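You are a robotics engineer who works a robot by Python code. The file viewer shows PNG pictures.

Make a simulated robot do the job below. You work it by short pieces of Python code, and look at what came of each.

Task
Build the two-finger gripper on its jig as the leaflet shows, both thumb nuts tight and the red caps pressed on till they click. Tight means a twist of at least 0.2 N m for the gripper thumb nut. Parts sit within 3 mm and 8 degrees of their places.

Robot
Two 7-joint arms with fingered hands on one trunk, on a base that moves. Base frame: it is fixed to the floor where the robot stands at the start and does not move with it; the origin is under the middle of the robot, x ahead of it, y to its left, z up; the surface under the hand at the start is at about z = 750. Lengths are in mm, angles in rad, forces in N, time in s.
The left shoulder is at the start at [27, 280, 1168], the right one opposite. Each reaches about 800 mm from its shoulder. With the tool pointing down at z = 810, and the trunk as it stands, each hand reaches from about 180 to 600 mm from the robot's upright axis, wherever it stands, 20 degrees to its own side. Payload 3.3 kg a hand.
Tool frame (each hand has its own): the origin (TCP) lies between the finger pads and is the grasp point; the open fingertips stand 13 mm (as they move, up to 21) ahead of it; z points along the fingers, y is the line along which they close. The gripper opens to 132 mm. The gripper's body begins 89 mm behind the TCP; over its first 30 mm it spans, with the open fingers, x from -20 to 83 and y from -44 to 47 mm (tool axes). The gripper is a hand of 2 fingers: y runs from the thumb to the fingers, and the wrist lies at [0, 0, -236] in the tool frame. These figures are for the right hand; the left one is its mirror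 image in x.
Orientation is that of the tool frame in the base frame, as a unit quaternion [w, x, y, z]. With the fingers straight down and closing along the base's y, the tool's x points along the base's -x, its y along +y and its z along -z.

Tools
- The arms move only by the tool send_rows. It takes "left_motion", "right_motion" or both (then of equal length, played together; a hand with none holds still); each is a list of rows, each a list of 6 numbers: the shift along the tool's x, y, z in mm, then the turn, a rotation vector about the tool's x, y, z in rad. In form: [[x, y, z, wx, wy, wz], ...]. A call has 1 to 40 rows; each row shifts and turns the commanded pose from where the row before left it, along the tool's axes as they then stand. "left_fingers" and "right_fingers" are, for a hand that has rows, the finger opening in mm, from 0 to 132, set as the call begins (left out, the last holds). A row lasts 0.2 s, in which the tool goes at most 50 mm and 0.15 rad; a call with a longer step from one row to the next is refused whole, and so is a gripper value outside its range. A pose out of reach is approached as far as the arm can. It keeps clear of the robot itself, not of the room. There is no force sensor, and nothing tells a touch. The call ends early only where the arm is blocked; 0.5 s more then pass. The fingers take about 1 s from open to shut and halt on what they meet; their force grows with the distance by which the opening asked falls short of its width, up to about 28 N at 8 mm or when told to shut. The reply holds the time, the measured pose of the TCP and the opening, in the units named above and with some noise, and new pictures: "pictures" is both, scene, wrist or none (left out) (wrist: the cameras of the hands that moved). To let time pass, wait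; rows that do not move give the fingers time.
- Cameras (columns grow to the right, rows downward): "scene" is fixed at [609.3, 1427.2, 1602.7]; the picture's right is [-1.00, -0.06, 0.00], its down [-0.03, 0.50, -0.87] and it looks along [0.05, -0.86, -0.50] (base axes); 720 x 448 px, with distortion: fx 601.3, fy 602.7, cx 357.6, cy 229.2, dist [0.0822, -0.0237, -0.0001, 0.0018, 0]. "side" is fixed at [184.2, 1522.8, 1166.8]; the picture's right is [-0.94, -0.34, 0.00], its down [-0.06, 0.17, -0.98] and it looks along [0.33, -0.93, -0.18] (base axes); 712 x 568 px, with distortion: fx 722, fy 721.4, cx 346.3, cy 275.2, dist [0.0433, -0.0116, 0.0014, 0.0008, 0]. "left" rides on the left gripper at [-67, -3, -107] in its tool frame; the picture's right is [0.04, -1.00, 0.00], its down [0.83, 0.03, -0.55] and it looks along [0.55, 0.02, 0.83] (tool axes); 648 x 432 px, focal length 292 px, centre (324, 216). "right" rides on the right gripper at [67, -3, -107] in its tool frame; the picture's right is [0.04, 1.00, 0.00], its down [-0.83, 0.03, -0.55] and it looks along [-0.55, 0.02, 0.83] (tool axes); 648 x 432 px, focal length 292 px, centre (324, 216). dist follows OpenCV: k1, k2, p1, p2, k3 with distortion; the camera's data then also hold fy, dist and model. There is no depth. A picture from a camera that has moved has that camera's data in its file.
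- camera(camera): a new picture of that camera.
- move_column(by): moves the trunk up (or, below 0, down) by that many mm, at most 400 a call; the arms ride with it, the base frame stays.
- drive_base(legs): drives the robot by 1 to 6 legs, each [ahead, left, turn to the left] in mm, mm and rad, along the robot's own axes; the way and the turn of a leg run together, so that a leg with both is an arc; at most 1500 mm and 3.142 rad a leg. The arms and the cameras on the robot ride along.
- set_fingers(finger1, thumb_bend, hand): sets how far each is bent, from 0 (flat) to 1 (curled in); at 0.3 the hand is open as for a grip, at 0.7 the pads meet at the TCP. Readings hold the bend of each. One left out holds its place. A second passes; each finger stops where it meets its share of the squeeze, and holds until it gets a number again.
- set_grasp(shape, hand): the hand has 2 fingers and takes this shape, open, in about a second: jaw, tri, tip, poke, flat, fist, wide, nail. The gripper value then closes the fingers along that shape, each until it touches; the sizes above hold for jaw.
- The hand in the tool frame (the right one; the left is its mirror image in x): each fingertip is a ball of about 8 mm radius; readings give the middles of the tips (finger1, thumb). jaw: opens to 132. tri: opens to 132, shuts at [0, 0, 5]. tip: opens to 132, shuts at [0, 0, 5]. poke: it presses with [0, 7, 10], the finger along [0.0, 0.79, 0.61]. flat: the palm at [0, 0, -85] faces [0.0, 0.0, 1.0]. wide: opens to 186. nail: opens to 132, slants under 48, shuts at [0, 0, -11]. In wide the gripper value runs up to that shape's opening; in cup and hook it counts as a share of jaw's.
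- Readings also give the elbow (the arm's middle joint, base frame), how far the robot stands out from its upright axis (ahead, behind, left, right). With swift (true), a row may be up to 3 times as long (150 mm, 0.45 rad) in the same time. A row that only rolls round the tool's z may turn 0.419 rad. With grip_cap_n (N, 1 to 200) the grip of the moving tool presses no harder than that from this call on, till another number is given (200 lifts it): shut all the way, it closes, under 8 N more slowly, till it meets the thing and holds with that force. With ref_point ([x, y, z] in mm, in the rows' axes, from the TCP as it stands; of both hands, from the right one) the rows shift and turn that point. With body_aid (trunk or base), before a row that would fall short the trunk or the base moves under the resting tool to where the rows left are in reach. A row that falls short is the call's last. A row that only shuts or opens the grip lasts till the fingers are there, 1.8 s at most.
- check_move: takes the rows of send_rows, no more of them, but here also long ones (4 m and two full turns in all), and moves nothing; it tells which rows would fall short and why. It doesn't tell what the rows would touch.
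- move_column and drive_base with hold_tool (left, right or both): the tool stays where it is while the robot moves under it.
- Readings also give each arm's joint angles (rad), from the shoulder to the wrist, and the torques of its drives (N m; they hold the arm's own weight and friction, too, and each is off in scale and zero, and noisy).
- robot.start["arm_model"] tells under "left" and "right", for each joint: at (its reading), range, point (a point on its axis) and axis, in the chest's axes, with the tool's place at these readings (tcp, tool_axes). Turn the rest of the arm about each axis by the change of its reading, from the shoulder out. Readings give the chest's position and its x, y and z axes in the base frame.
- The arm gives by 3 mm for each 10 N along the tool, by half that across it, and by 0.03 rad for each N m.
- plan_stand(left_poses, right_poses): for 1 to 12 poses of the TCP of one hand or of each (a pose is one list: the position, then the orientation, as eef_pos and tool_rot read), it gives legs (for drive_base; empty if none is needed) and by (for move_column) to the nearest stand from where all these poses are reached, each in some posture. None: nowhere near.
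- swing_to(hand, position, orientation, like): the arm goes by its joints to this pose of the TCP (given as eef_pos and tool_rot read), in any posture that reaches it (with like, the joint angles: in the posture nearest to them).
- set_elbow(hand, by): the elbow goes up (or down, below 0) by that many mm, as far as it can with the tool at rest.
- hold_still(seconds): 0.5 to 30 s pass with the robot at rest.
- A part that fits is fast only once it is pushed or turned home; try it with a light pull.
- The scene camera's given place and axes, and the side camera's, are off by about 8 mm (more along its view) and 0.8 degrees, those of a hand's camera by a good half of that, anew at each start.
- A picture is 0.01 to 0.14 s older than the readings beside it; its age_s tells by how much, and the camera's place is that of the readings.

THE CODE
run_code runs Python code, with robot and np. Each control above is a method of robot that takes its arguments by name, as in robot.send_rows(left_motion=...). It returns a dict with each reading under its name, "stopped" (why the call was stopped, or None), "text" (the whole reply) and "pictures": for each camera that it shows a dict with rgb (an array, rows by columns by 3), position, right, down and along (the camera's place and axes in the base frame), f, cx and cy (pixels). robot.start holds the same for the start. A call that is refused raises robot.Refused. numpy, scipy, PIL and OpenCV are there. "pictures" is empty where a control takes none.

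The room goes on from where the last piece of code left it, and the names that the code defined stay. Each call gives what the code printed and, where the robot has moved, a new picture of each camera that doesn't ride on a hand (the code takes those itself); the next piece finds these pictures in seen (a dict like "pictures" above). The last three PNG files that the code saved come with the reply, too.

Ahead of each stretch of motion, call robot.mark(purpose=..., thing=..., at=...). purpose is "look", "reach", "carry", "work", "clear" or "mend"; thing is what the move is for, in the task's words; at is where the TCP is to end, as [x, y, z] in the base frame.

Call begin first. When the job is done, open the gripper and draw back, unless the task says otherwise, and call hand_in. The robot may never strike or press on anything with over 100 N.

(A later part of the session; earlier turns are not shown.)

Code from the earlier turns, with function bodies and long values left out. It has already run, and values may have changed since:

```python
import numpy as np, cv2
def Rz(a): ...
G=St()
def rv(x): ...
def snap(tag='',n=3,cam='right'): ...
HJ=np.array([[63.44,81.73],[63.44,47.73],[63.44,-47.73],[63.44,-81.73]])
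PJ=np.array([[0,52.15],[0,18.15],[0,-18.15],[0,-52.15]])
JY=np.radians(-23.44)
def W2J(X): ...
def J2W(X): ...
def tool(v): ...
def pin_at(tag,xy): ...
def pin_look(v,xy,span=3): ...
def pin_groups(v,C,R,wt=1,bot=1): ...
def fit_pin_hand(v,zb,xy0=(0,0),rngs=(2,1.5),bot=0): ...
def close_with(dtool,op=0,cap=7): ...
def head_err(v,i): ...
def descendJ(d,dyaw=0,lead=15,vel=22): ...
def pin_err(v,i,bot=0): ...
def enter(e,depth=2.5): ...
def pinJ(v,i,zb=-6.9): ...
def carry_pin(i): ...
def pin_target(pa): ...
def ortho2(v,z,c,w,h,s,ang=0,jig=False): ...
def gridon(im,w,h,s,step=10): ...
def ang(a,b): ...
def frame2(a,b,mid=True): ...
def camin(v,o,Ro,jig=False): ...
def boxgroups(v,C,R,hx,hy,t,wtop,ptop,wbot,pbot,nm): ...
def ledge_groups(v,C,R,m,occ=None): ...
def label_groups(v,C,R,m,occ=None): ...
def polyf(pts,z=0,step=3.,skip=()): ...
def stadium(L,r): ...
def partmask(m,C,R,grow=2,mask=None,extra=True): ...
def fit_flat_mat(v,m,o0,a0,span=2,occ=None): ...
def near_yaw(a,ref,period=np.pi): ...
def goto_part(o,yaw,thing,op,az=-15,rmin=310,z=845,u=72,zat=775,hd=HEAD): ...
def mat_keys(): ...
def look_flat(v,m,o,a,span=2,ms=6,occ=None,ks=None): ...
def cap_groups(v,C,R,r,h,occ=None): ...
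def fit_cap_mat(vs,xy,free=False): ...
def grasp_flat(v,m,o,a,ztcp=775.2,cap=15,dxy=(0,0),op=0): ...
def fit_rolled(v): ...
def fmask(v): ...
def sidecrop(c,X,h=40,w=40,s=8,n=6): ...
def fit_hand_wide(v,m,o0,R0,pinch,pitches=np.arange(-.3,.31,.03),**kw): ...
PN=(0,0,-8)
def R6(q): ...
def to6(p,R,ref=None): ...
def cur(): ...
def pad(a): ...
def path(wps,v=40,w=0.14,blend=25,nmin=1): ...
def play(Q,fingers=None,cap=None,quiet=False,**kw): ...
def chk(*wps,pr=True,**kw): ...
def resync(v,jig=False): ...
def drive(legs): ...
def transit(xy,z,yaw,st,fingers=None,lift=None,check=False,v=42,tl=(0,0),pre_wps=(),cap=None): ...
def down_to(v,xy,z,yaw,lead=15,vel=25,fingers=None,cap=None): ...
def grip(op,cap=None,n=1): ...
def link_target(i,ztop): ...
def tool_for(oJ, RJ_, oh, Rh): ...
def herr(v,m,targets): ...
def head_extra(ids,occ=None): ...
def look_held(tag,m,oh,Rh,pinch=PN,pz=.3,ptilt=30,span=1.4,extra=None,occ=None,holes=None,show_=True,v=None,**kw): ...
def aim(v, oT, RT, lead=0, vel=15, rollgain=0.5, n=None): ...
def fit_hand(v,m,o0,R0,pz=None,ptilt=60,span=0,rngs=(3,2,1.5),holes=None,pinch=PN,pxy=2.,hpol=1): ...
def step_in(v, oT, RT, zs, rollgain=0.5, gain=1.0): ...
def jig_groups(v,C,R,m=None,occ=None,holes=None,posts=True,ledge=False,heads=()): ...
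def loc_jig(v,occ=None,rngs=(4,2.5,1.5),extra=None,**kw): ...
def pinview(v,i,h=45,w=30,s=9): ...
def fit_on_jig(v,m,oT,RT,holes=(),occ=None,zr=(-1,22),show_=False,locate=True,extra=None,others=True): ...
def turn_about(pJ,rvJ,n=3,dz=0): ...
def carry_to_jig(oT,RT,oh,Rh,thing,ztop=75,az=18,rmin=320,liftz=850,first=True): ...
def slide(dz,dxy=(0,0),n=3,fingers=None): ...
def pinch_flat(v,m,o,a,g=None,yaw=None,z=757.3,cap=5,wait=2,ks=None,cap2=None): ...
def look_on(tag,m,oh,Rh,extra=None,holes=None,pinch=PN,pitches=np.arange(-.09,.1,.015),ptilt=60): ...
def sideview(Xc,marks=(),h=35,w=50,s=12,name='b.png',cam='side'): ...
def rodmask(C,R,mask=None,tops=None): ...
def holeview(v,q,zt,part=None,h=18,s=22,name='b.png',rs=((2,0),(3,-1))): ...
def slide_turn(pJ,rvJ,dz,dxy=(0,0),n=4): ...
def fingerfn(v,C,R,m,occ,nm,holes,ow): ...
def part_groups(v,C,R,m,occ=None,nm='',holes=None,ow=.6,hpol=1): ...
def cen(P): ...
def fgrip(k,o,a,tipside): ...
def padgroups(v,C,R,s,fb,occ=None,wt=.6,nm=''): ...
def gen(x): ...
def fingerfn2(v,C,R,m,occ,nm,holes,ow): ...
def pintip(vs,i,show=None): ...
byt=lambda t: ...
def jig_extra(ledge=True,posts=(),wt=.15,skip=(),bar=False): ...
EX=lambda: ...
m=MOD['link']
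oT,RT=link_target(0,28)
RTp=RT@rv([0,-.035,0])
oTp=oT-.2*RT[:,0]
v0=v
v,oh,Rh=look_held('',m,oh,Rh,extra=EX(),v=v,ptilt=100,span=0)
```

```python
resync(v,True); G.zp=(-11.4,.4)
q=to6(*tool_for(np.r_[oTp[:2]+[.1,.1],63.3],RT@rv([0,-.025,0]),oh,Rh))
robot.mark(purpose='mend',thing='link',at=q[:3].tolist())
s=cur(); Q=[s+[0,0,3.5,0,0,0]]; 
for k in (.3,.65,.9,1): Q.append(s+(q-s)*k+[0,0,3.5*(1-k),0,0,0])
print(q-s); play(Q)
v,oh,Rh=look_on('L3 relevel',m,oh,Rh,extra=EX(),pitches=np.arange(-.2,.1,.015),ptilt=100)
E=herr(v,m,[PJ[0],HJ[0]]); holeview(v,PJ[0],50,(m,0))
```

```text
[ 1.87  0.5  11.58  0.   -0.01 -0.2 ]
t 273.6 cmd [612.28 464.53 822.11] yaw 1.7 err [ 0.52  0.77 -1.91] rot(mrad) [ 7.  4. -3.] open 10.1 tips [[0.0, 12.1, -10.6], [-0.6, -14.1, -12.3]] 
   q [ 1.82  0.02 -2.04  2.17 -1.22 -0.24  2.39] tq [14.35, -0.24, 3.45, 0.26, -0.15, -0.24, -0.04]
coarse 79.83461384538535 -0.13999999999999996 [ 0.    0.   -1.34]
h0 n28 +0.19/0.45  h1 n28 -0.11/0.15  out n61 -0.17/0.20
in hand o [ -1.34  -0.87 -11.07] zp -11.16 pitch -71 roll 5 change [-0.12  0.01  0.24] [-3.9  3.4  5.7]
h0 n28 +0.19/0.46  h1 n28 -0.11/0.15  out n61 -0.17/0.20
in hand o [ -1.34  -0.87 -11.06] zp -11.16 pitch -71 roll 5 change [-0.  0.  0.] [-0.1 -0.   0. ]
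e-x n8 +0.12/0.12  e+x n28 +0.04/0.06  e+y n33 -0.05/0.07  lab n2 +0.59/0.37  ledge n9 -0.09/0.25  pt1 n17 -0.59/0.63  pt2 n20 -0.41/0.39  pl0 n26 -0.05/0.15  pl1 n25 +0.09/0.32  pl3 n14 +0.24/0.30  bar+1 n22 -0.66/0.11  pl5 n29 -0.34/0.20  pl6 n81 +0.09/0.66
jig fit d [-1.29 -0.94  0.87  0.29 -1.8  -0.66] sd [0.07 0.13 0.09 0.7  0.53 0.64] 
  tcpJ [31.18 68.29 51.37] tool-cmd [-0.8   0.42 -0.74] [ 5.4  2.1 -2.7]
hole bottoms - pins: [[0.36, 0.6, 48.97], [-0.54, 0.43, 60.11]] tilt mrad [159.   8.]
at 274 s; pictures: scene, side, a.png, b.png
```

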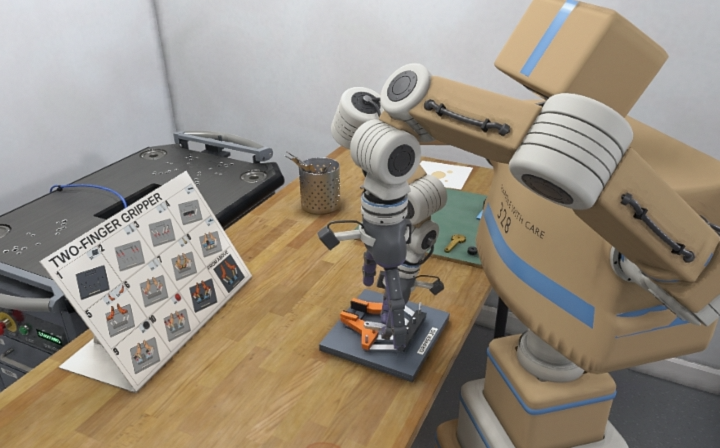

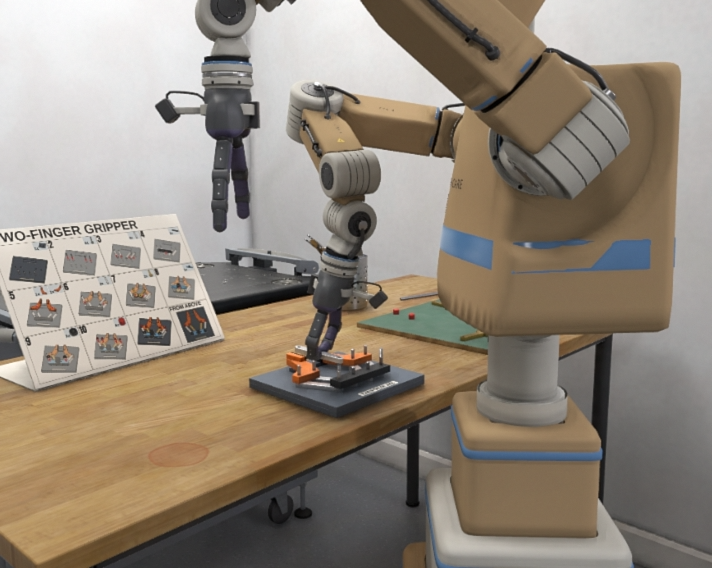

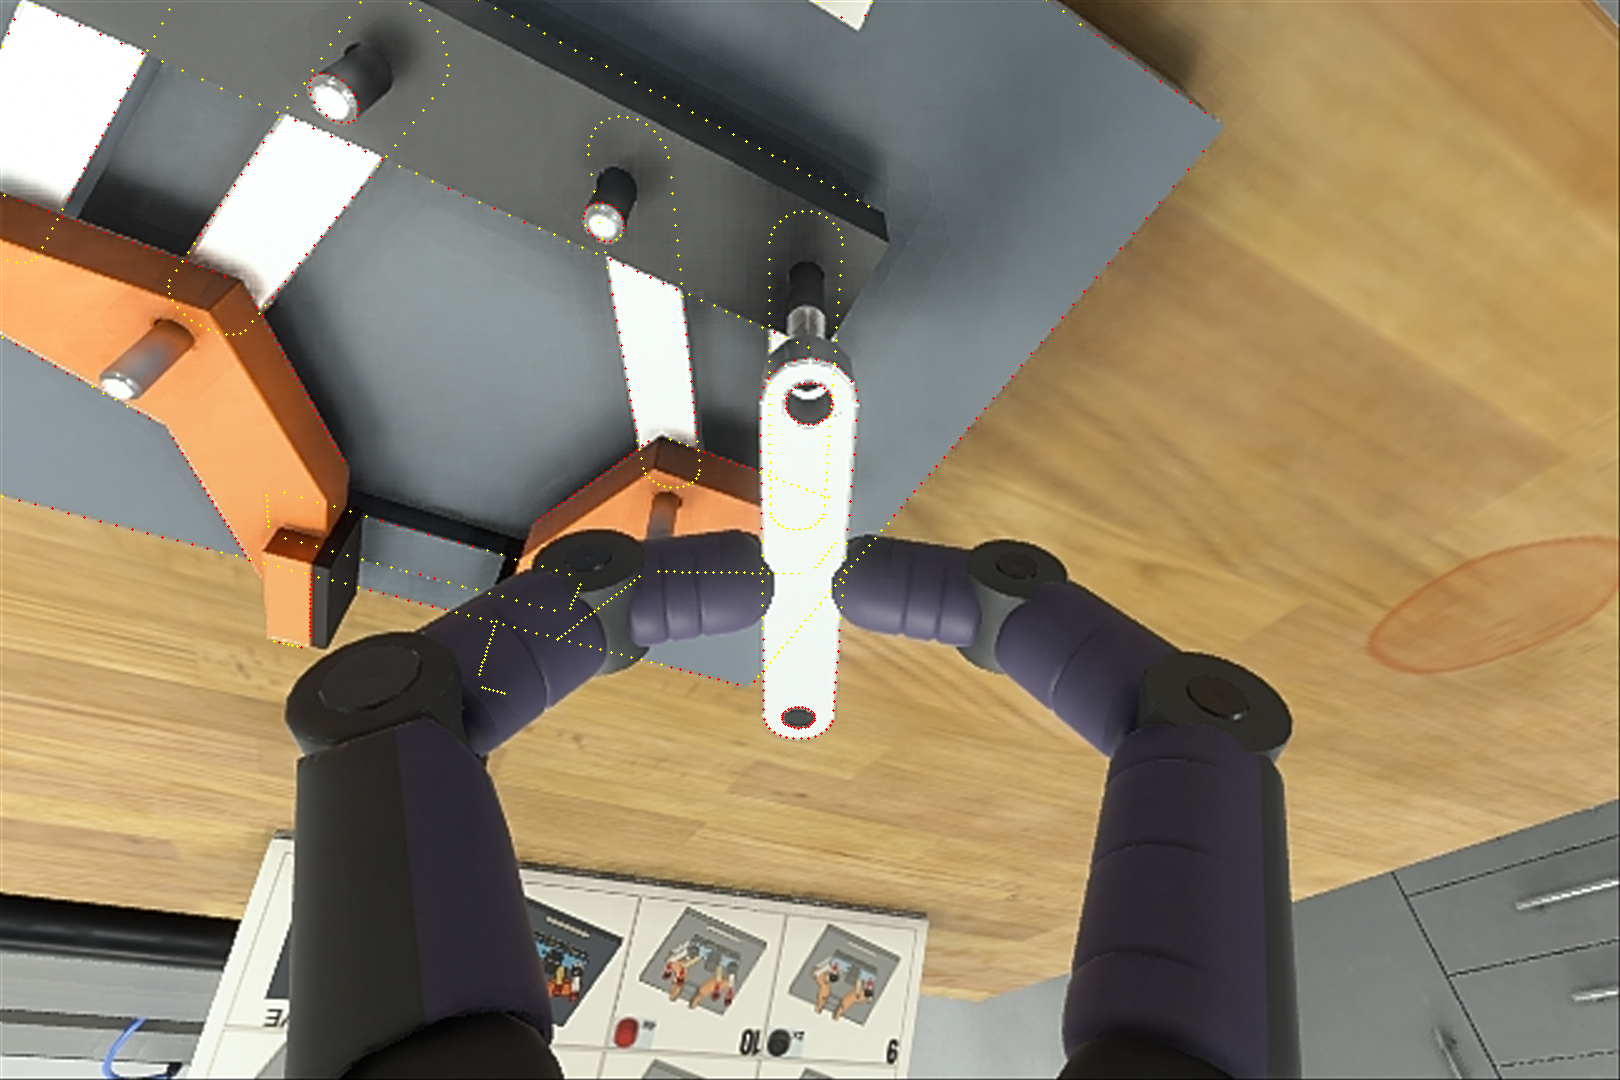

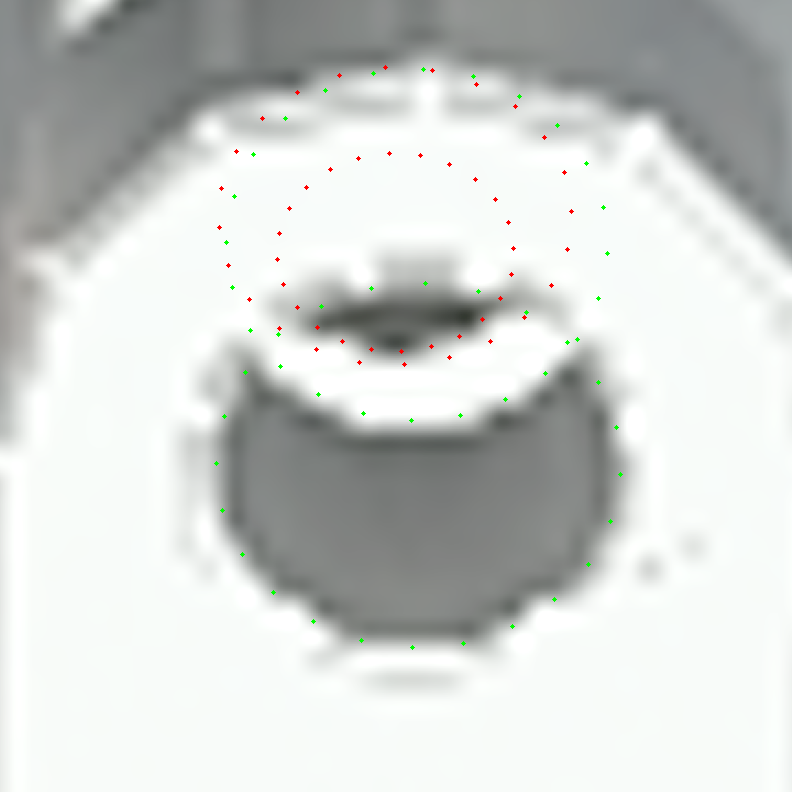

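```python
def hole_target(RTx,q,zb,hole=(-35,0),t=8): return np.r_[q,zb]-RTx@[*hole,-t]
resync(v,True); RTx=RT@rv([0,-.01,0])
q=to6(*tool_for(hole_target(RTx,PJ[0]+[.05,.1],49.2),RTx,oh,Rh)); s=cur(); print(q-s)
play([s+(q-s)*k for k in (.25,.55,.85,1)])
v,oh,Rh=look_on('L3 relevel2',m,oh,Rh,extra=EX(),pitches=np.arange(-.15,.1,.015),ptilt=100,holes=[1])
E=herr(v,m,[PJ[0],HJ[0]]); holeview(v,PJ[0],50,(m,0))
```

```text
[-0.51 -0.48 -4.96 -0.    0.01  0.15]
t 274.8 cmd [610.97 464.47 816.42] yaw 1.3 err [ 2.23  0.53 -0.92] rot(mrad) [ 4.  3. -1.] open 10.1 tips [[0.0, 12.1, -10.6], [-0.6, -14.1, -12.3]] 
   q [ 1.8   0.13 -2.02  2.07 -1.15 -0.1   2.18] tq [16.42, -0.57, 4.31, 0.86, -0.13, -0.18, 0.13]
coarse 82.17144690831302 -1.3877787807814457e-16 [ 0.    0.   -0.01]
h1 n28 -0.02/0.11  out n60 -0.07/0.25
in hand o [ -2.19  -0.84 -10.63] zp -10.78 pitch -74 roll 12 change [-0.83  0.    0.43] [6.7 3.5 0.4]
h1 n28 -0.03/0.11  out n58 -0.04/0.20
in hand o [ -2.12  -0.82 -10.72] zp -10.87 pitch -75 roll 11 change [ 0.07  0.02 -0.09] [-0.2  0.8  0.7]
e-x n14 -0.04/0.12  e+x n28 +0.01/0.09  e+y n31 +0.01/0.09  lab n10 +0.28/0.21  ledge n8 -0.10/0.18  pt1 n14 -0.04/0.32  pt2 n19 -0.33/0.48  pl0 n28 -0.18/0.28  pl1 n28 +0.06/0.34  pl3 n25 +0.40/0.30  bar+1 n18 -0.78/0.10  pl5 n17 -0.42/0.72  pl6 n87 +0.20/0.62
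jig fit d [-1.77 -1.61  0.62 -1.61 -1.48 -0.87] sd [0.08 0.12 0.08 0.62 0.5  0.44] 
  tcpJ [31.2  67.67 46.16] tool-cmd [ 0.28 -0.11 -0.25] [ 1.   0.9 -1.9]
hole bottoms - pins: [[1.0, 0.53, 48.85], [1.1, 0.32, 49.18]] tilt mrad [ 5. -5.]
at 275 s; pictures: scene, side, a.png, b.png
```

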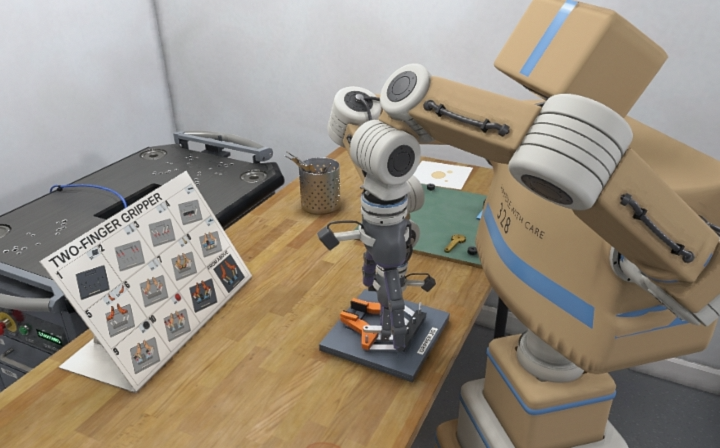

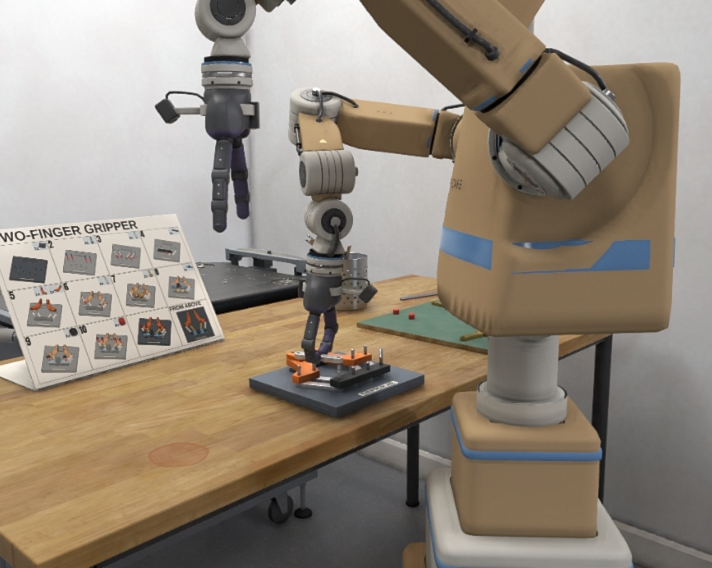

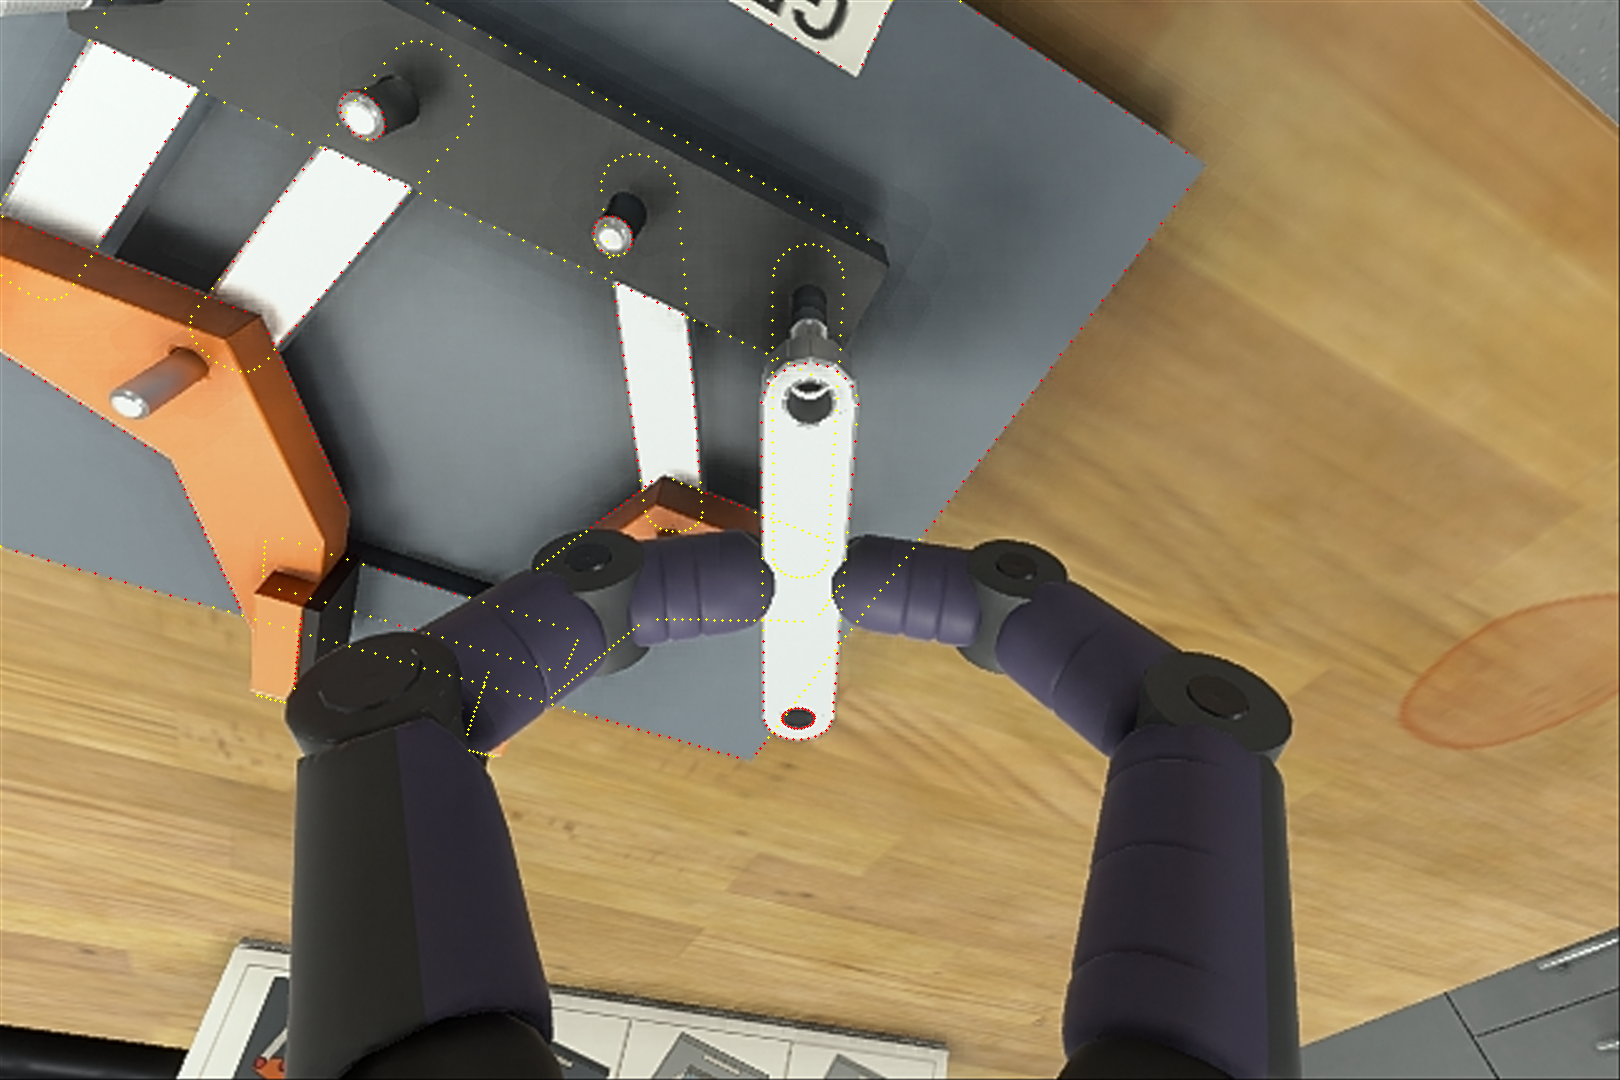

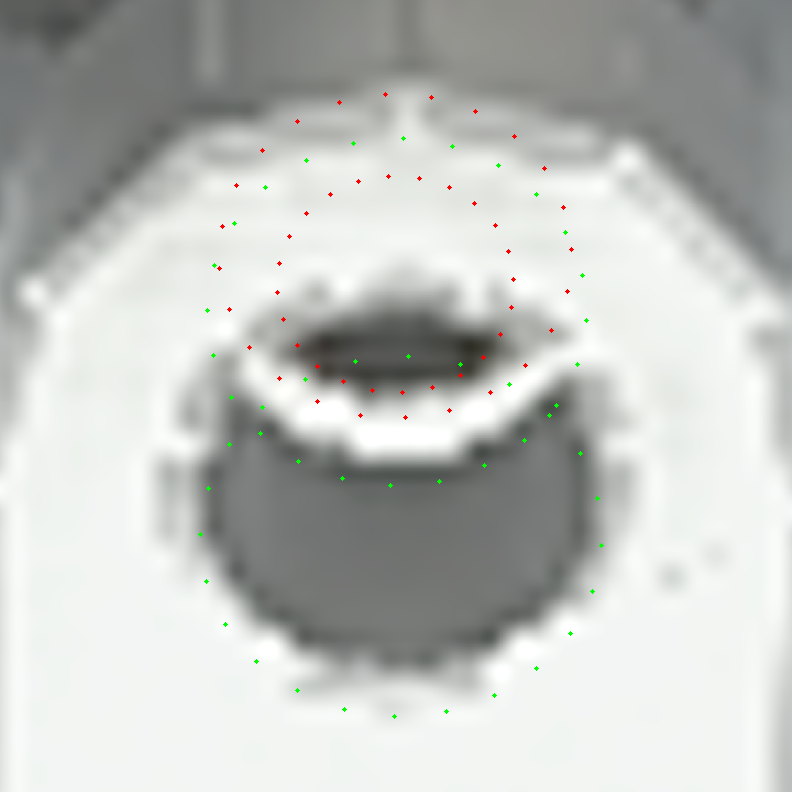

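```python
oh,Rh=G.views[-2]['part']
v,oh,Rh=look_held('',m,oh,Rh,extra=EX(),v=v,span=0,ptilt=60)
E=herr(v,m,[PJ[0],HJ[0]]); holeview(v,PJ[0],50,(m,0))
```

```text
h0 n24 +0.42/0.52  h1 n28 -0.07/0.10  out n59 -0.16/0.25
in hand o [ -1.38  -0.84 -11.07] zp -11.15 pitch -67 roll 12 change [-0.05  0.    0.01] [ 7.2 -4.   0.7]
e-x n14 -0.04/0.12  e+x n28 +0.01/0.09  e+y n31 +0.01/0.09  lab n10 +0.28/0.21  ledge n8 -0.10/0.18  pt1 n14 -0.04/0.32  pt2 n19 -0.33/0.48  pl0 n28 -0.18/0.28  pl1 n28 +0.06/0.34  pl3 n25 +0.40/0.30  bar+1 n18 -0.78/0.10  pl5 n17 -0.42/0.72  pl6 n87 +0.20/0.62
jig fit d [-1.77 -1.61  0.62 -1.61 -1.48 -0.87] sd [0.08 0.12 0.08 0.62 0.5  0.44] 
  tcpJ [31.2  67.67 46.16] tool-cmd [ 0.28 -0.11 -0.25] [ 1.   0.9 -1.9]
hole bottoms - pins: [[0.38, 0.21, 48.85], [0.47, 0.01, 49.76]] tilt mrad [13. -6.]
at 275 s; pictures: a.png, b.png
```

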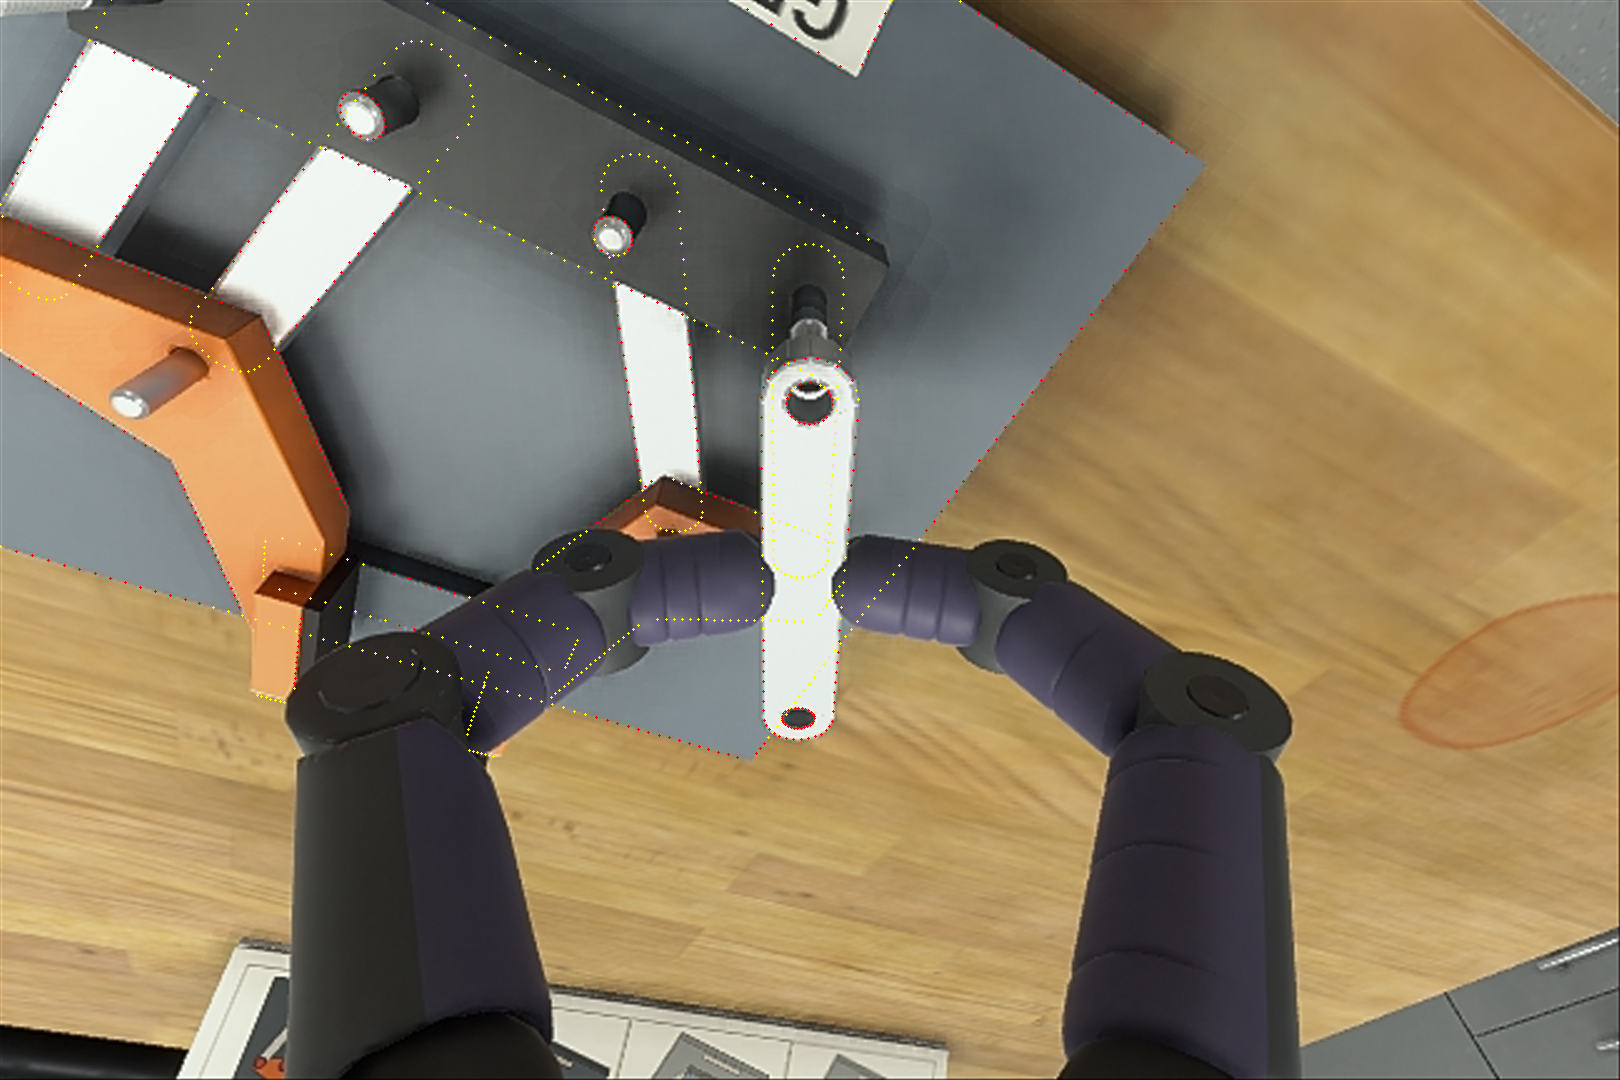

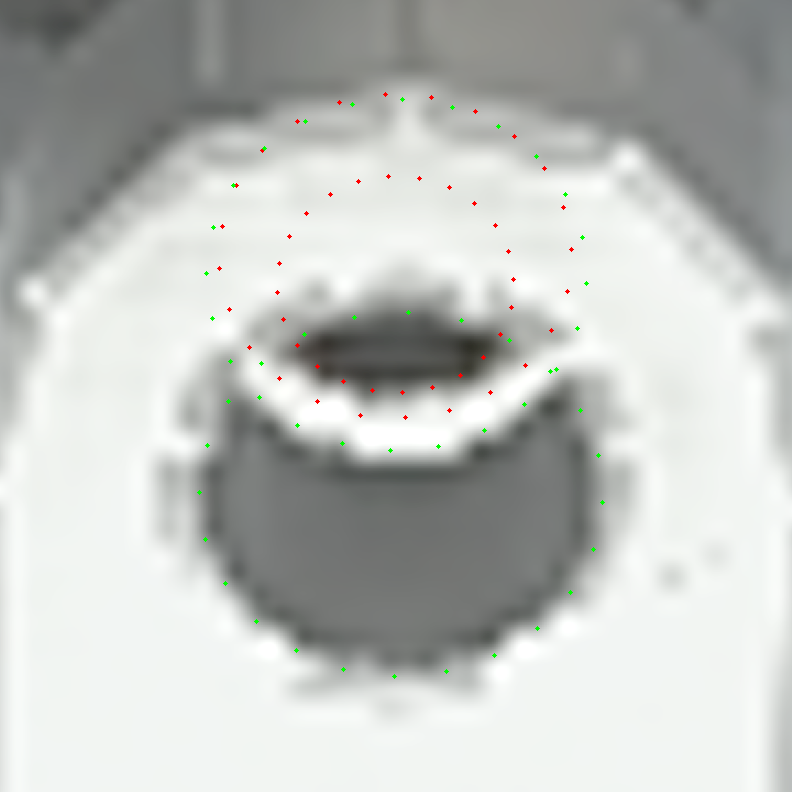

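```python
robot.mark(purpose='carry',thing='link',at=(G.p-[0,0,28]).tolist())
slide(-4,(-.42,-.2),n=3)
v,oh,Rh=look_on('L3 enter',m,oh,Rh,extra=EX(),pitches=np.arange(-.1,.16,.015),ptilt=100)
E=herr(v,m,[PJ[0],HJ[0]]); holeview(v,PJ[0],50,(m,0))
```

```text
t 275.5 cmd [610.5  464.45 812.42] yaw 1.3 err [ 2.   -0.05 -1.52] rot(mrad) [ 0.  3. -1.] open 10.1 tips [[0.0, 12.1, -10.6], [-0.6, -14.1, -12.3]] 
   q [ 1.78  0.13 -2.02  2.07 -1.15 -0.11  2.18] tq [15.88, -0.77, 4.73, 0.34, -0.05, 0.05, -0.02]
coarse 79.16181330117206 -0.010000000000000009 [0.   0.   1.32]
h0 n23 +0.50/0.61  h1 n28 -0.17/0.10  out n59 -0.11/0.32
in hand o [ -1.45  -0.86 -10.98] zp -11.07 pitch -70 roll 10 change [-0.07 -0.    0.08] [-0.9 13.2 -3.3]
h0 n23 +0.53/0.70  h1 n28 -0.17/0.10  out n59 -0.12/0.29
in hand o [ -1.44  -0.87 -10.98] zp -11.07 pitch -70 roll 10 change [ 0.   -0.01  0.  ] [-0.4 -0.1 -0.2]
e-x n15 -0.00/0.12  e+x n28 +0.04/0.09  e+y n34 +0.01/0.09  lab n11 +0.30/0.16  ledge n7 -0.02/0.11  pt1 n15 -0.18/0.32  pt2 n19 -0.38/0.58  pl0 n28 -0.23/0.26  pl1 n28 +0.04/0.28  pl3 n23 +0.18/0.57  bar+1 n18 -0.80/0.12  pl5 n14 -0.18/0.62  pl6 n82 +0.09/0.64
jig fit d [-1.57 -1.64  0.79 -0.7  -1.17 -1.09] sd [0.07 0.11 0.07 0.59 0.48 0.42] 
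  tcpJ [30.8  66.68 42.  ] tool-cmd [-0.02 -0.84 -0.42] [-0.7  1.6 -2.6]
hole bottoms - pins: [[-0.13, -0.45, 44.73], [0.26, -1.3, 45.37]] tilt mrad [ 9. -6.]
at 276 s; pictures: scene, side, a.png, b.png
```

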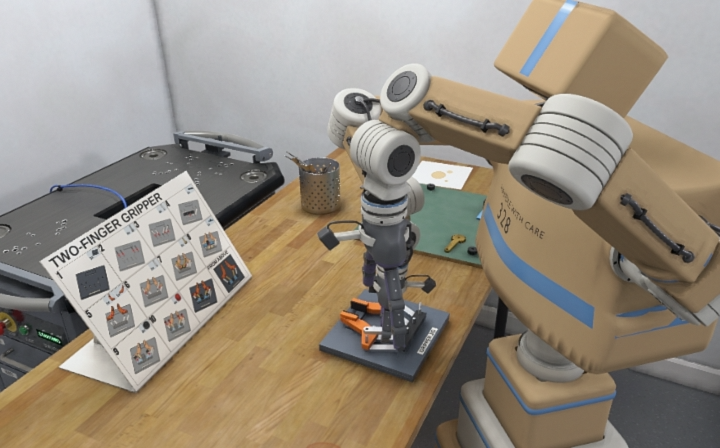

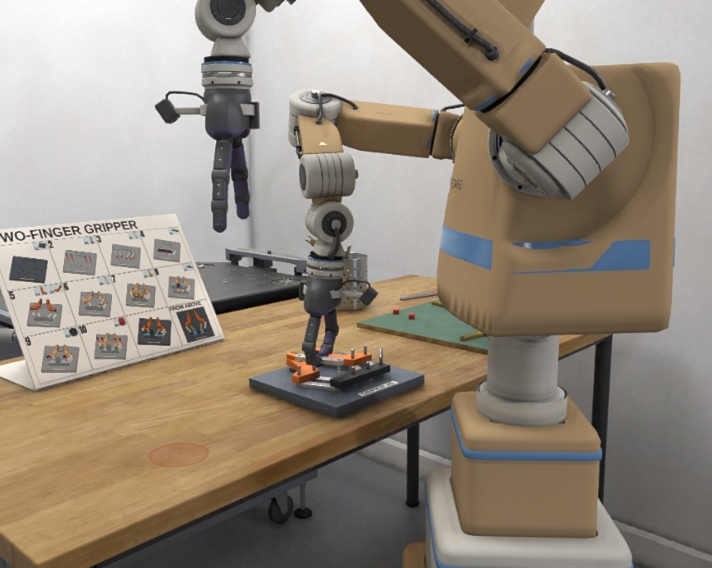

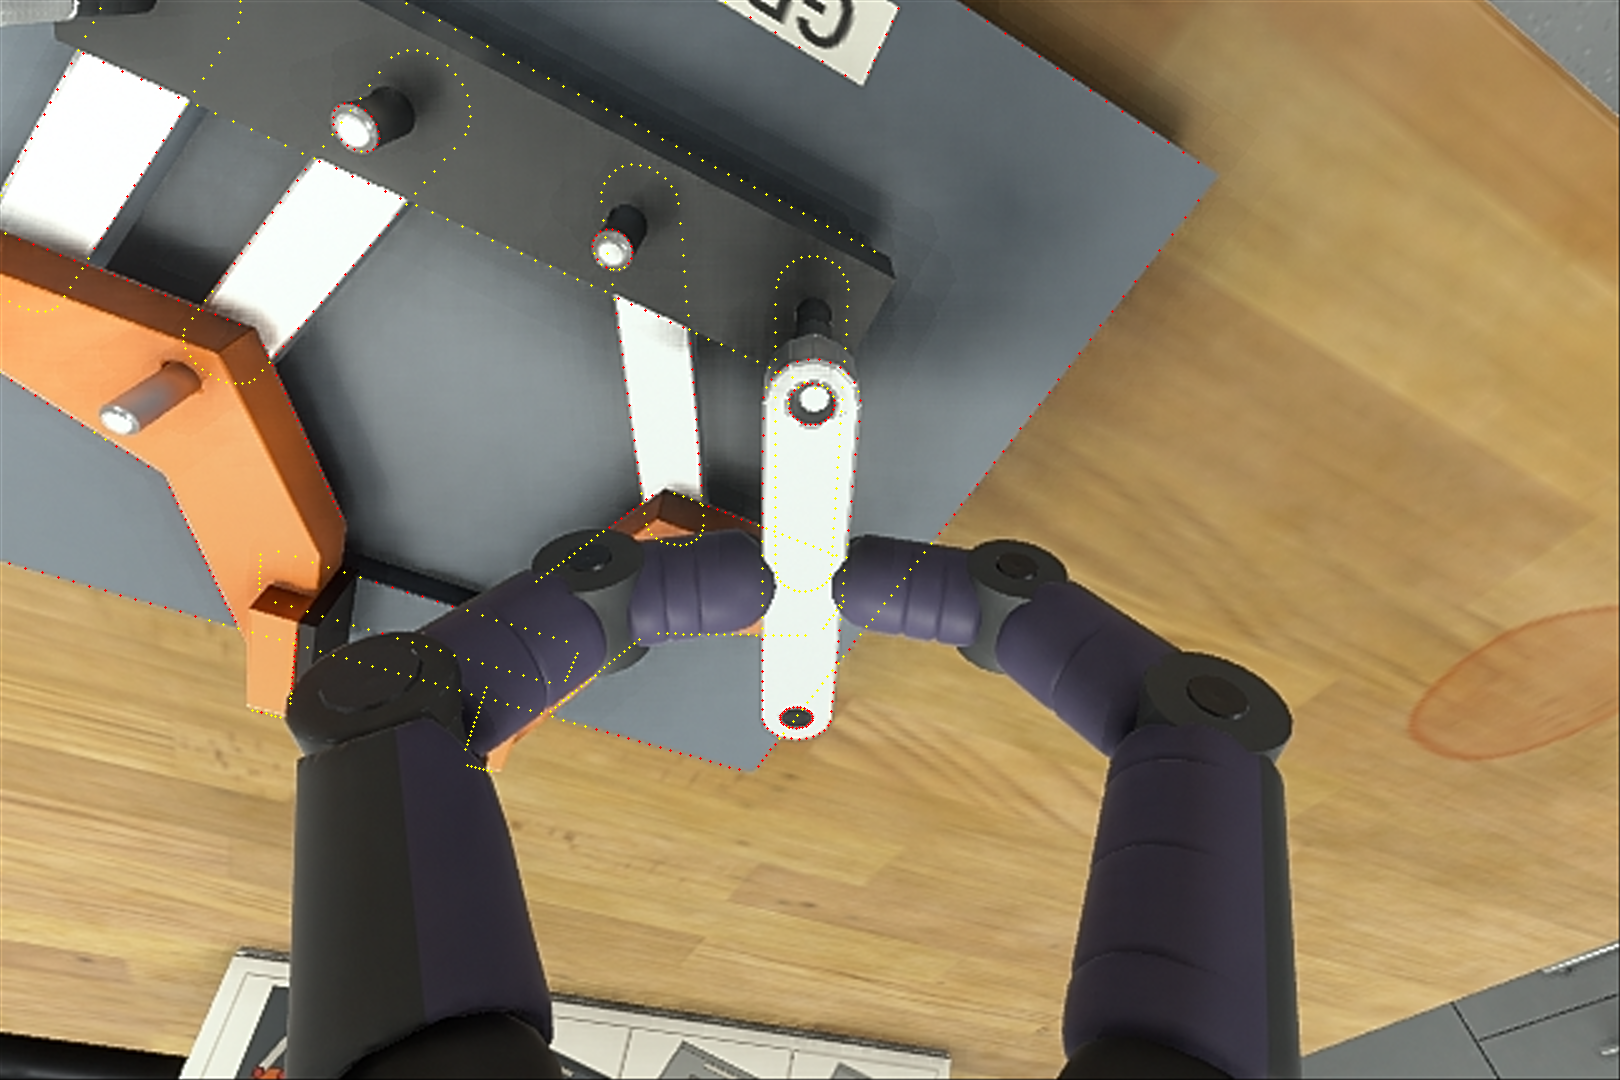

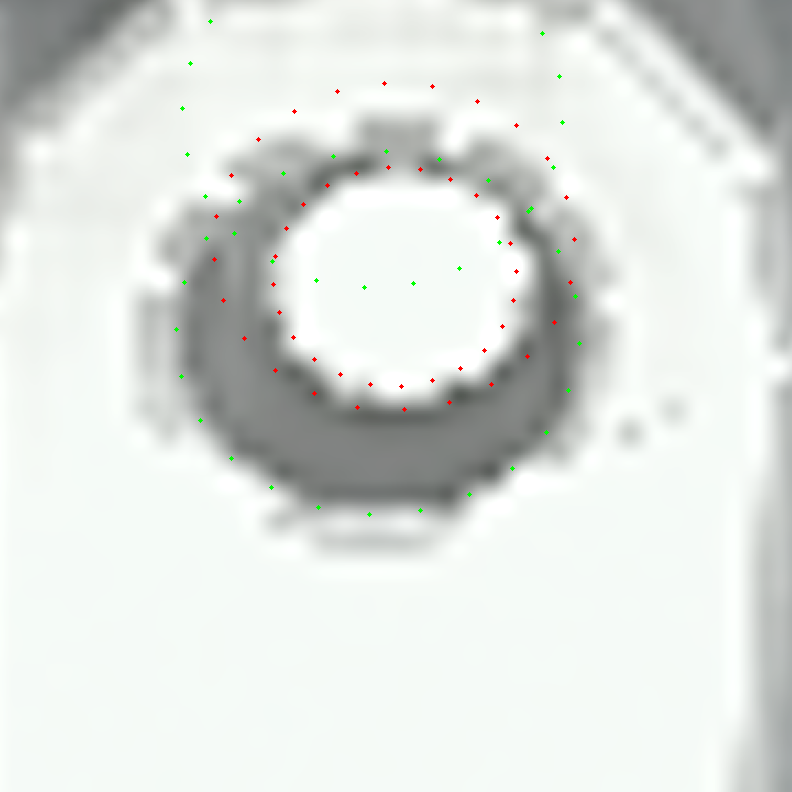

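```python
slide(-12.5,(-.2,.75),n=5)
v,oh,Rh=look_on('L3 both',m,oh,Rh,extra=EX(),pitches=np.arange(-.12,.16,.015),ptilt=100,holes=[1])
E=herr(v,m,[PJ[0],HJ[0]]); sideview(J2W([30,66,35]),[np.r_[PJ[0],35],np.r_[HJ[0],35]],h=25,w=45,s=13)
```

```text
t 277.0 cmd [610.62 465.22 799.92] yaw 1.3 err [ 2.48  1.08 -1.12] rot(mrad) [ 2. -1. -3.] open 10.1 tips [[0.0, 12.1, -10.6], [-0.6, -14.1, -12.3]] 
   q [ 1.75  0.12 -2.04  2.04 -1.14 -0.14  2.16] tq [15.32, -0.37, 4.13, 1.0, 0.1, -0.2, 0.03]
coarse 68.72188389153406 0.015000000000000013 [ 0.    0.   -0.01]
h1 n28 -0.15/0.13  out n58 -0.03/0.23
in hand o [ -1.75  -0.81 -10.78] zp -10.92 pitch -87 roll 11 change [-0.24  0.05  0.18] [ -0.5   2.4 -10.7]
h1 n28 -0.16/0.12  out n59 -0.04/0.27
in hand o [ -1.78  -0.82 -10.71] zp -10.85 pitch -86 roll 11 change [-0.03 -0.01  0.07] [ 0.7 -1.  -0.5]
e-x n14 -0.05/0.13  e+x n25 +0.02/0.05  e+y n39 +0.01/0.06  lab n10 +0.31/0.14  ledge n5 +0.00/0.05  pt1 n15 -0.12/0.44  pt2 n19 -0.34/0.37  pl0 n28 -0.29/0.43  pl1 n27 +0.08/0.59  pl3 n13 +0.17/0.16  bar+1 n17 -0.96/0.20  bar-1 n1 +1.04/0.00  pl5 n14 -0.28/0.09  pl6 n71 +0.12/0.65
jig fit d [-1.42 -1.97  0.61 -1.81 -0.28 -0.87] sd [0.06 0.1  0.07 0.57 0.42 0.39] 
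  tcpJ [31.08 68.05 29.68] tool-cmd [ 0.67 -0.45 -0.24] [ 0.2  0.2 -2.3]
hole bottoms - pins: [[0.5, 0.69, 32.69], [0.56, 0.58, 32.29]] tilt mrad [-6. -6.]
at 277 s; pictures: scene, side, a.png, b.png
```

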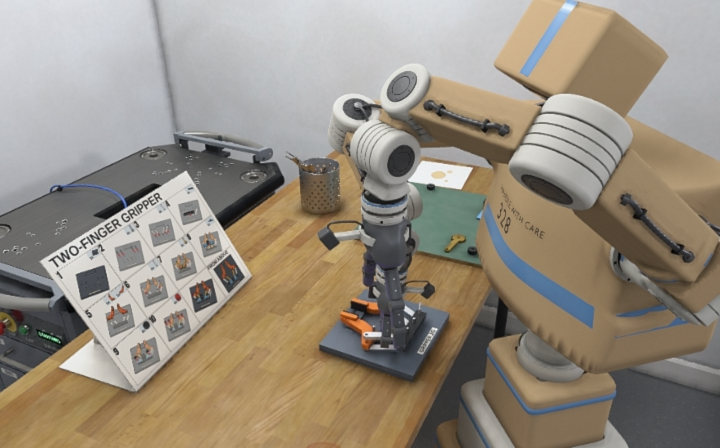

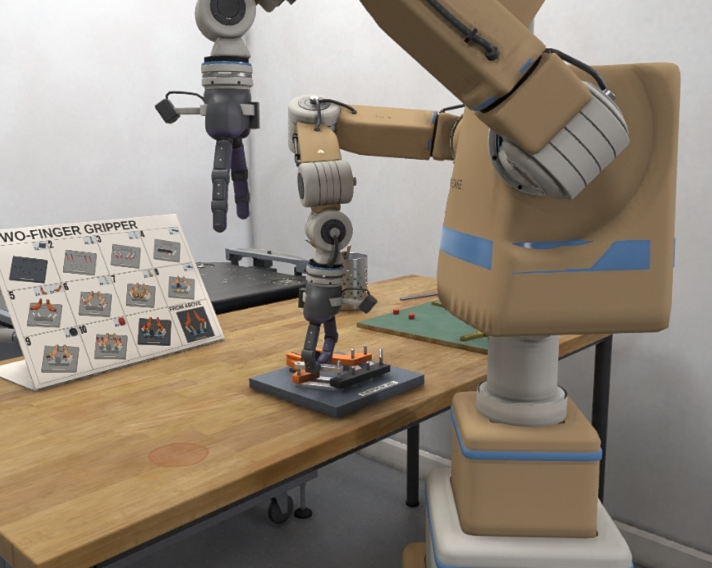

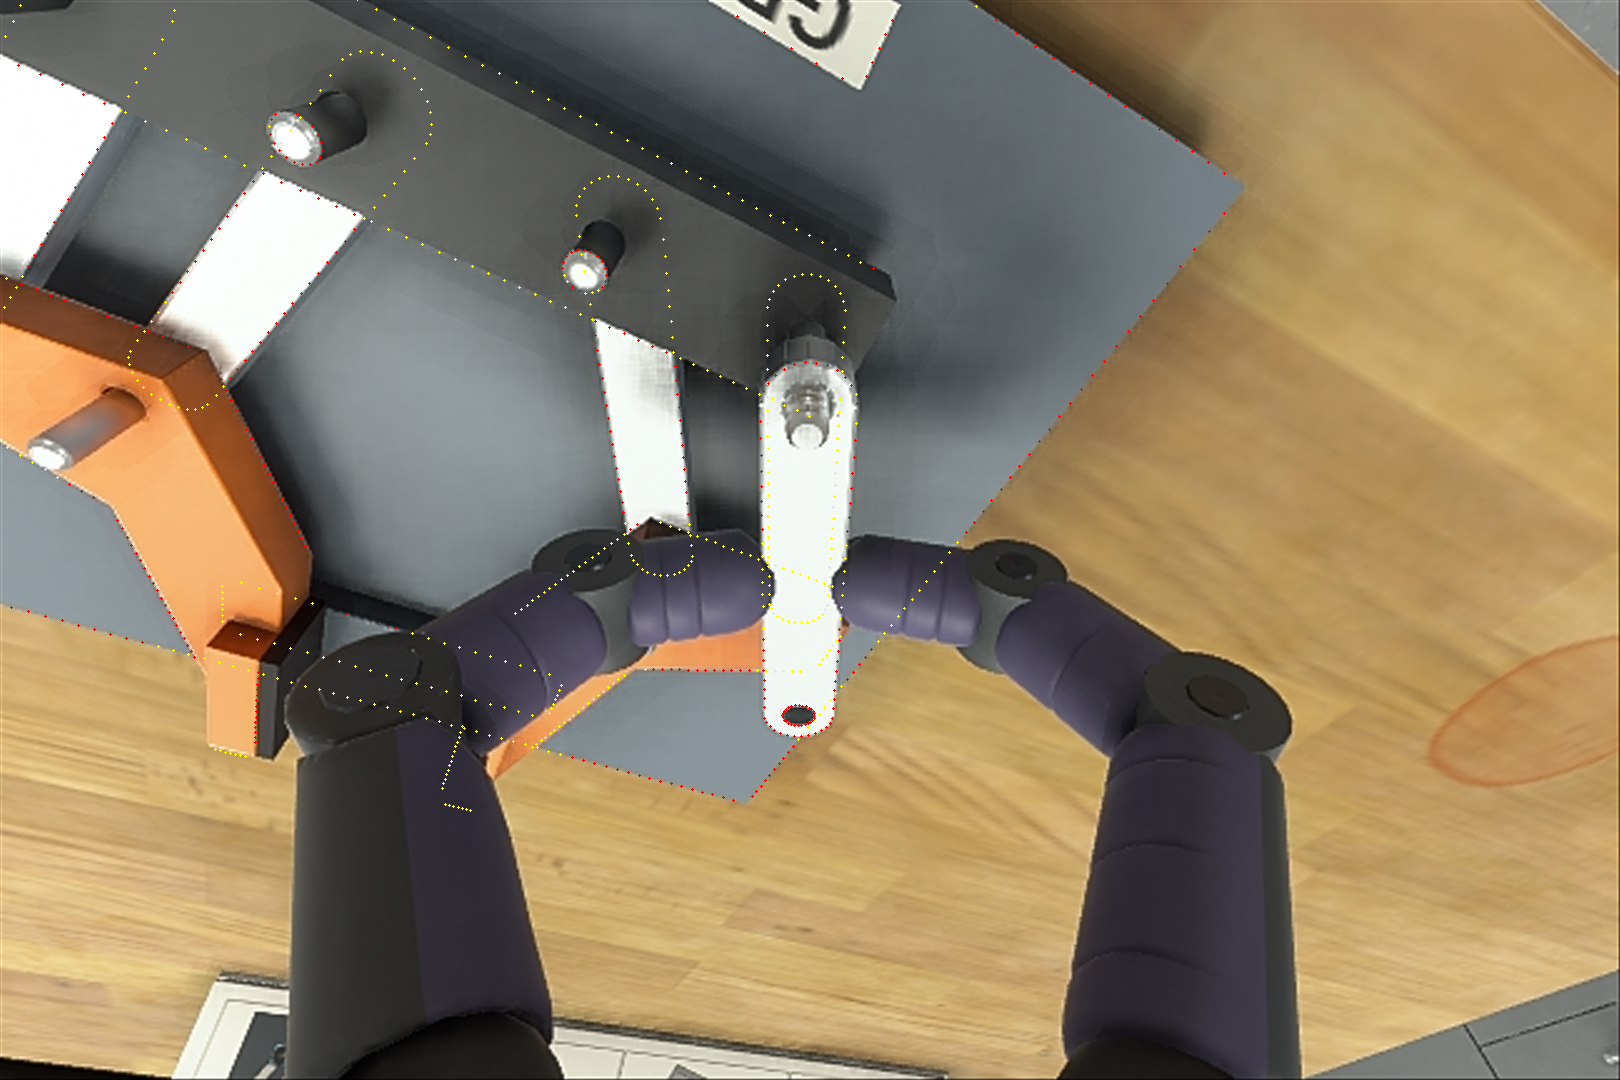

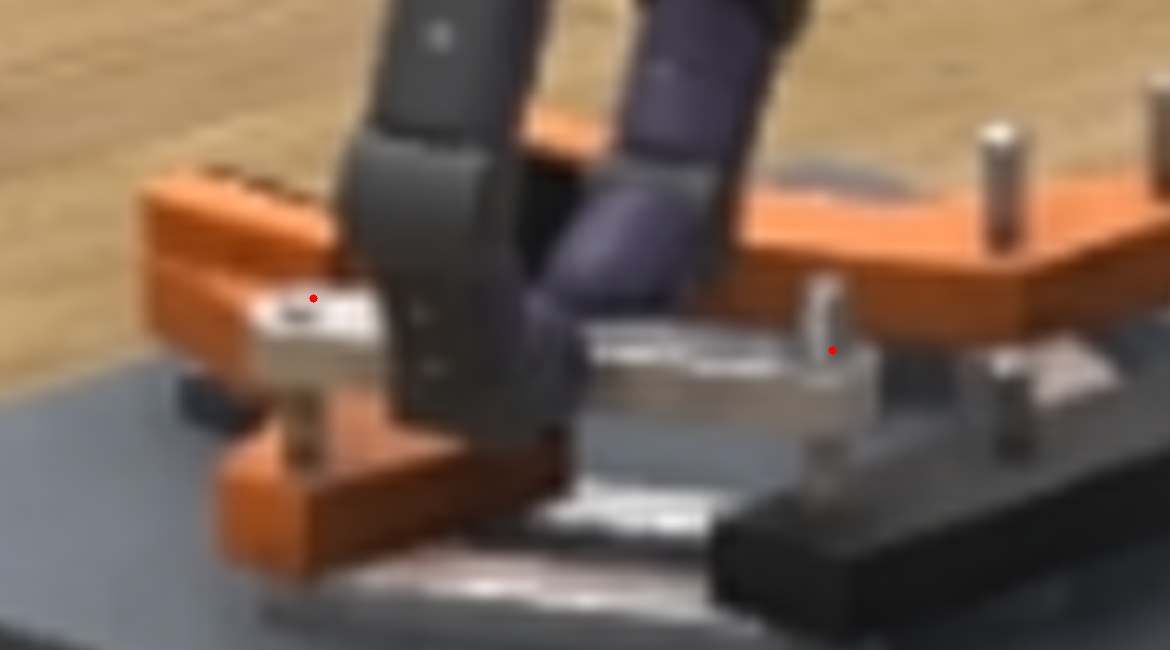

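```python
robot.mark(purpose='clear',thing='link',at=(G.p+[0,0,50]).tolist())
grip(22,5)
vr=snap('L3 released')
def seatcheck(vr,m,oT,RT,zr=(-1,14),ex=None,**kw):
    C0,R0=W2J(vr['C']),Rz(JY).T@vr['Rw']; G.heldmask=partmask(m,RT.T@(C0-oT),RT.T@R0,4)
    return fit_on_jig(vr,m,oT,RT,zr=zr,extra=ex or EX(),**kw)
o_,R_=seatcheck(vr,m,oT,RT)
sideview(J2W([30,66,35]),[np.r_[PJ[0],35],np.r_[HJ[0],35]],h=25,w=45,s=13)
```

```text
t 278.1 cmd [610.62 465.22 799.92] yaw 1.3 err [ 2.48  1.38 -1.42] rot(mrad) [ 2. -1. -3.] open 21.5 tips [[0.2, 19.3, -10.9], [-0.4, -19.9, -12.6]] 
   q [ 1.75  0.12 -2.04  2.04 -1.14 -0.14  2.16] tq [15.52, -0.4, 3.84, 0.86, 0.02, -0.07, 0.05]
e-x n14 -0.02/0.18  e+x n27 +0.04/0.08  e+y n47 -0.02/0.08  lab n10 +0.32/0.11  ledge n3 +0.17/0.01  pt1 n15 -0.07/0.30  pt2 n20 -0.22/0.58  pl0 n28 -0.36/0.35  pl1 n27 +0.09/0.37  pl3 n13 +0.22/0.08  bar+1 n17 -1.15/0.15  bar-1 n1 +1.14/0.00  pl5 n31 +0.54/0.22  pl6 n60 +0.13/0.86
jig fit d [-1.51 -1.99  0.57 -1.59 -0.94 -1.01] sd [0.06 0.09 0.06 0.55 0.4  0.37] 
  tcpJ [30.93 68.35 29.4 ] tool-cmd [ 0.65 -0.13 -0.52] [ 0.1 -0.6 -2.6]
out n72 -0.05/0.27
on jig: dz -0.39 pitch 3 roll -9 mrad; holes dz [np.float64(-0.29), np.float64(-0.49)] sd [0.23 0.38 1.66]
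at 278 s; pictures: scene, side, a.png, b.png
```

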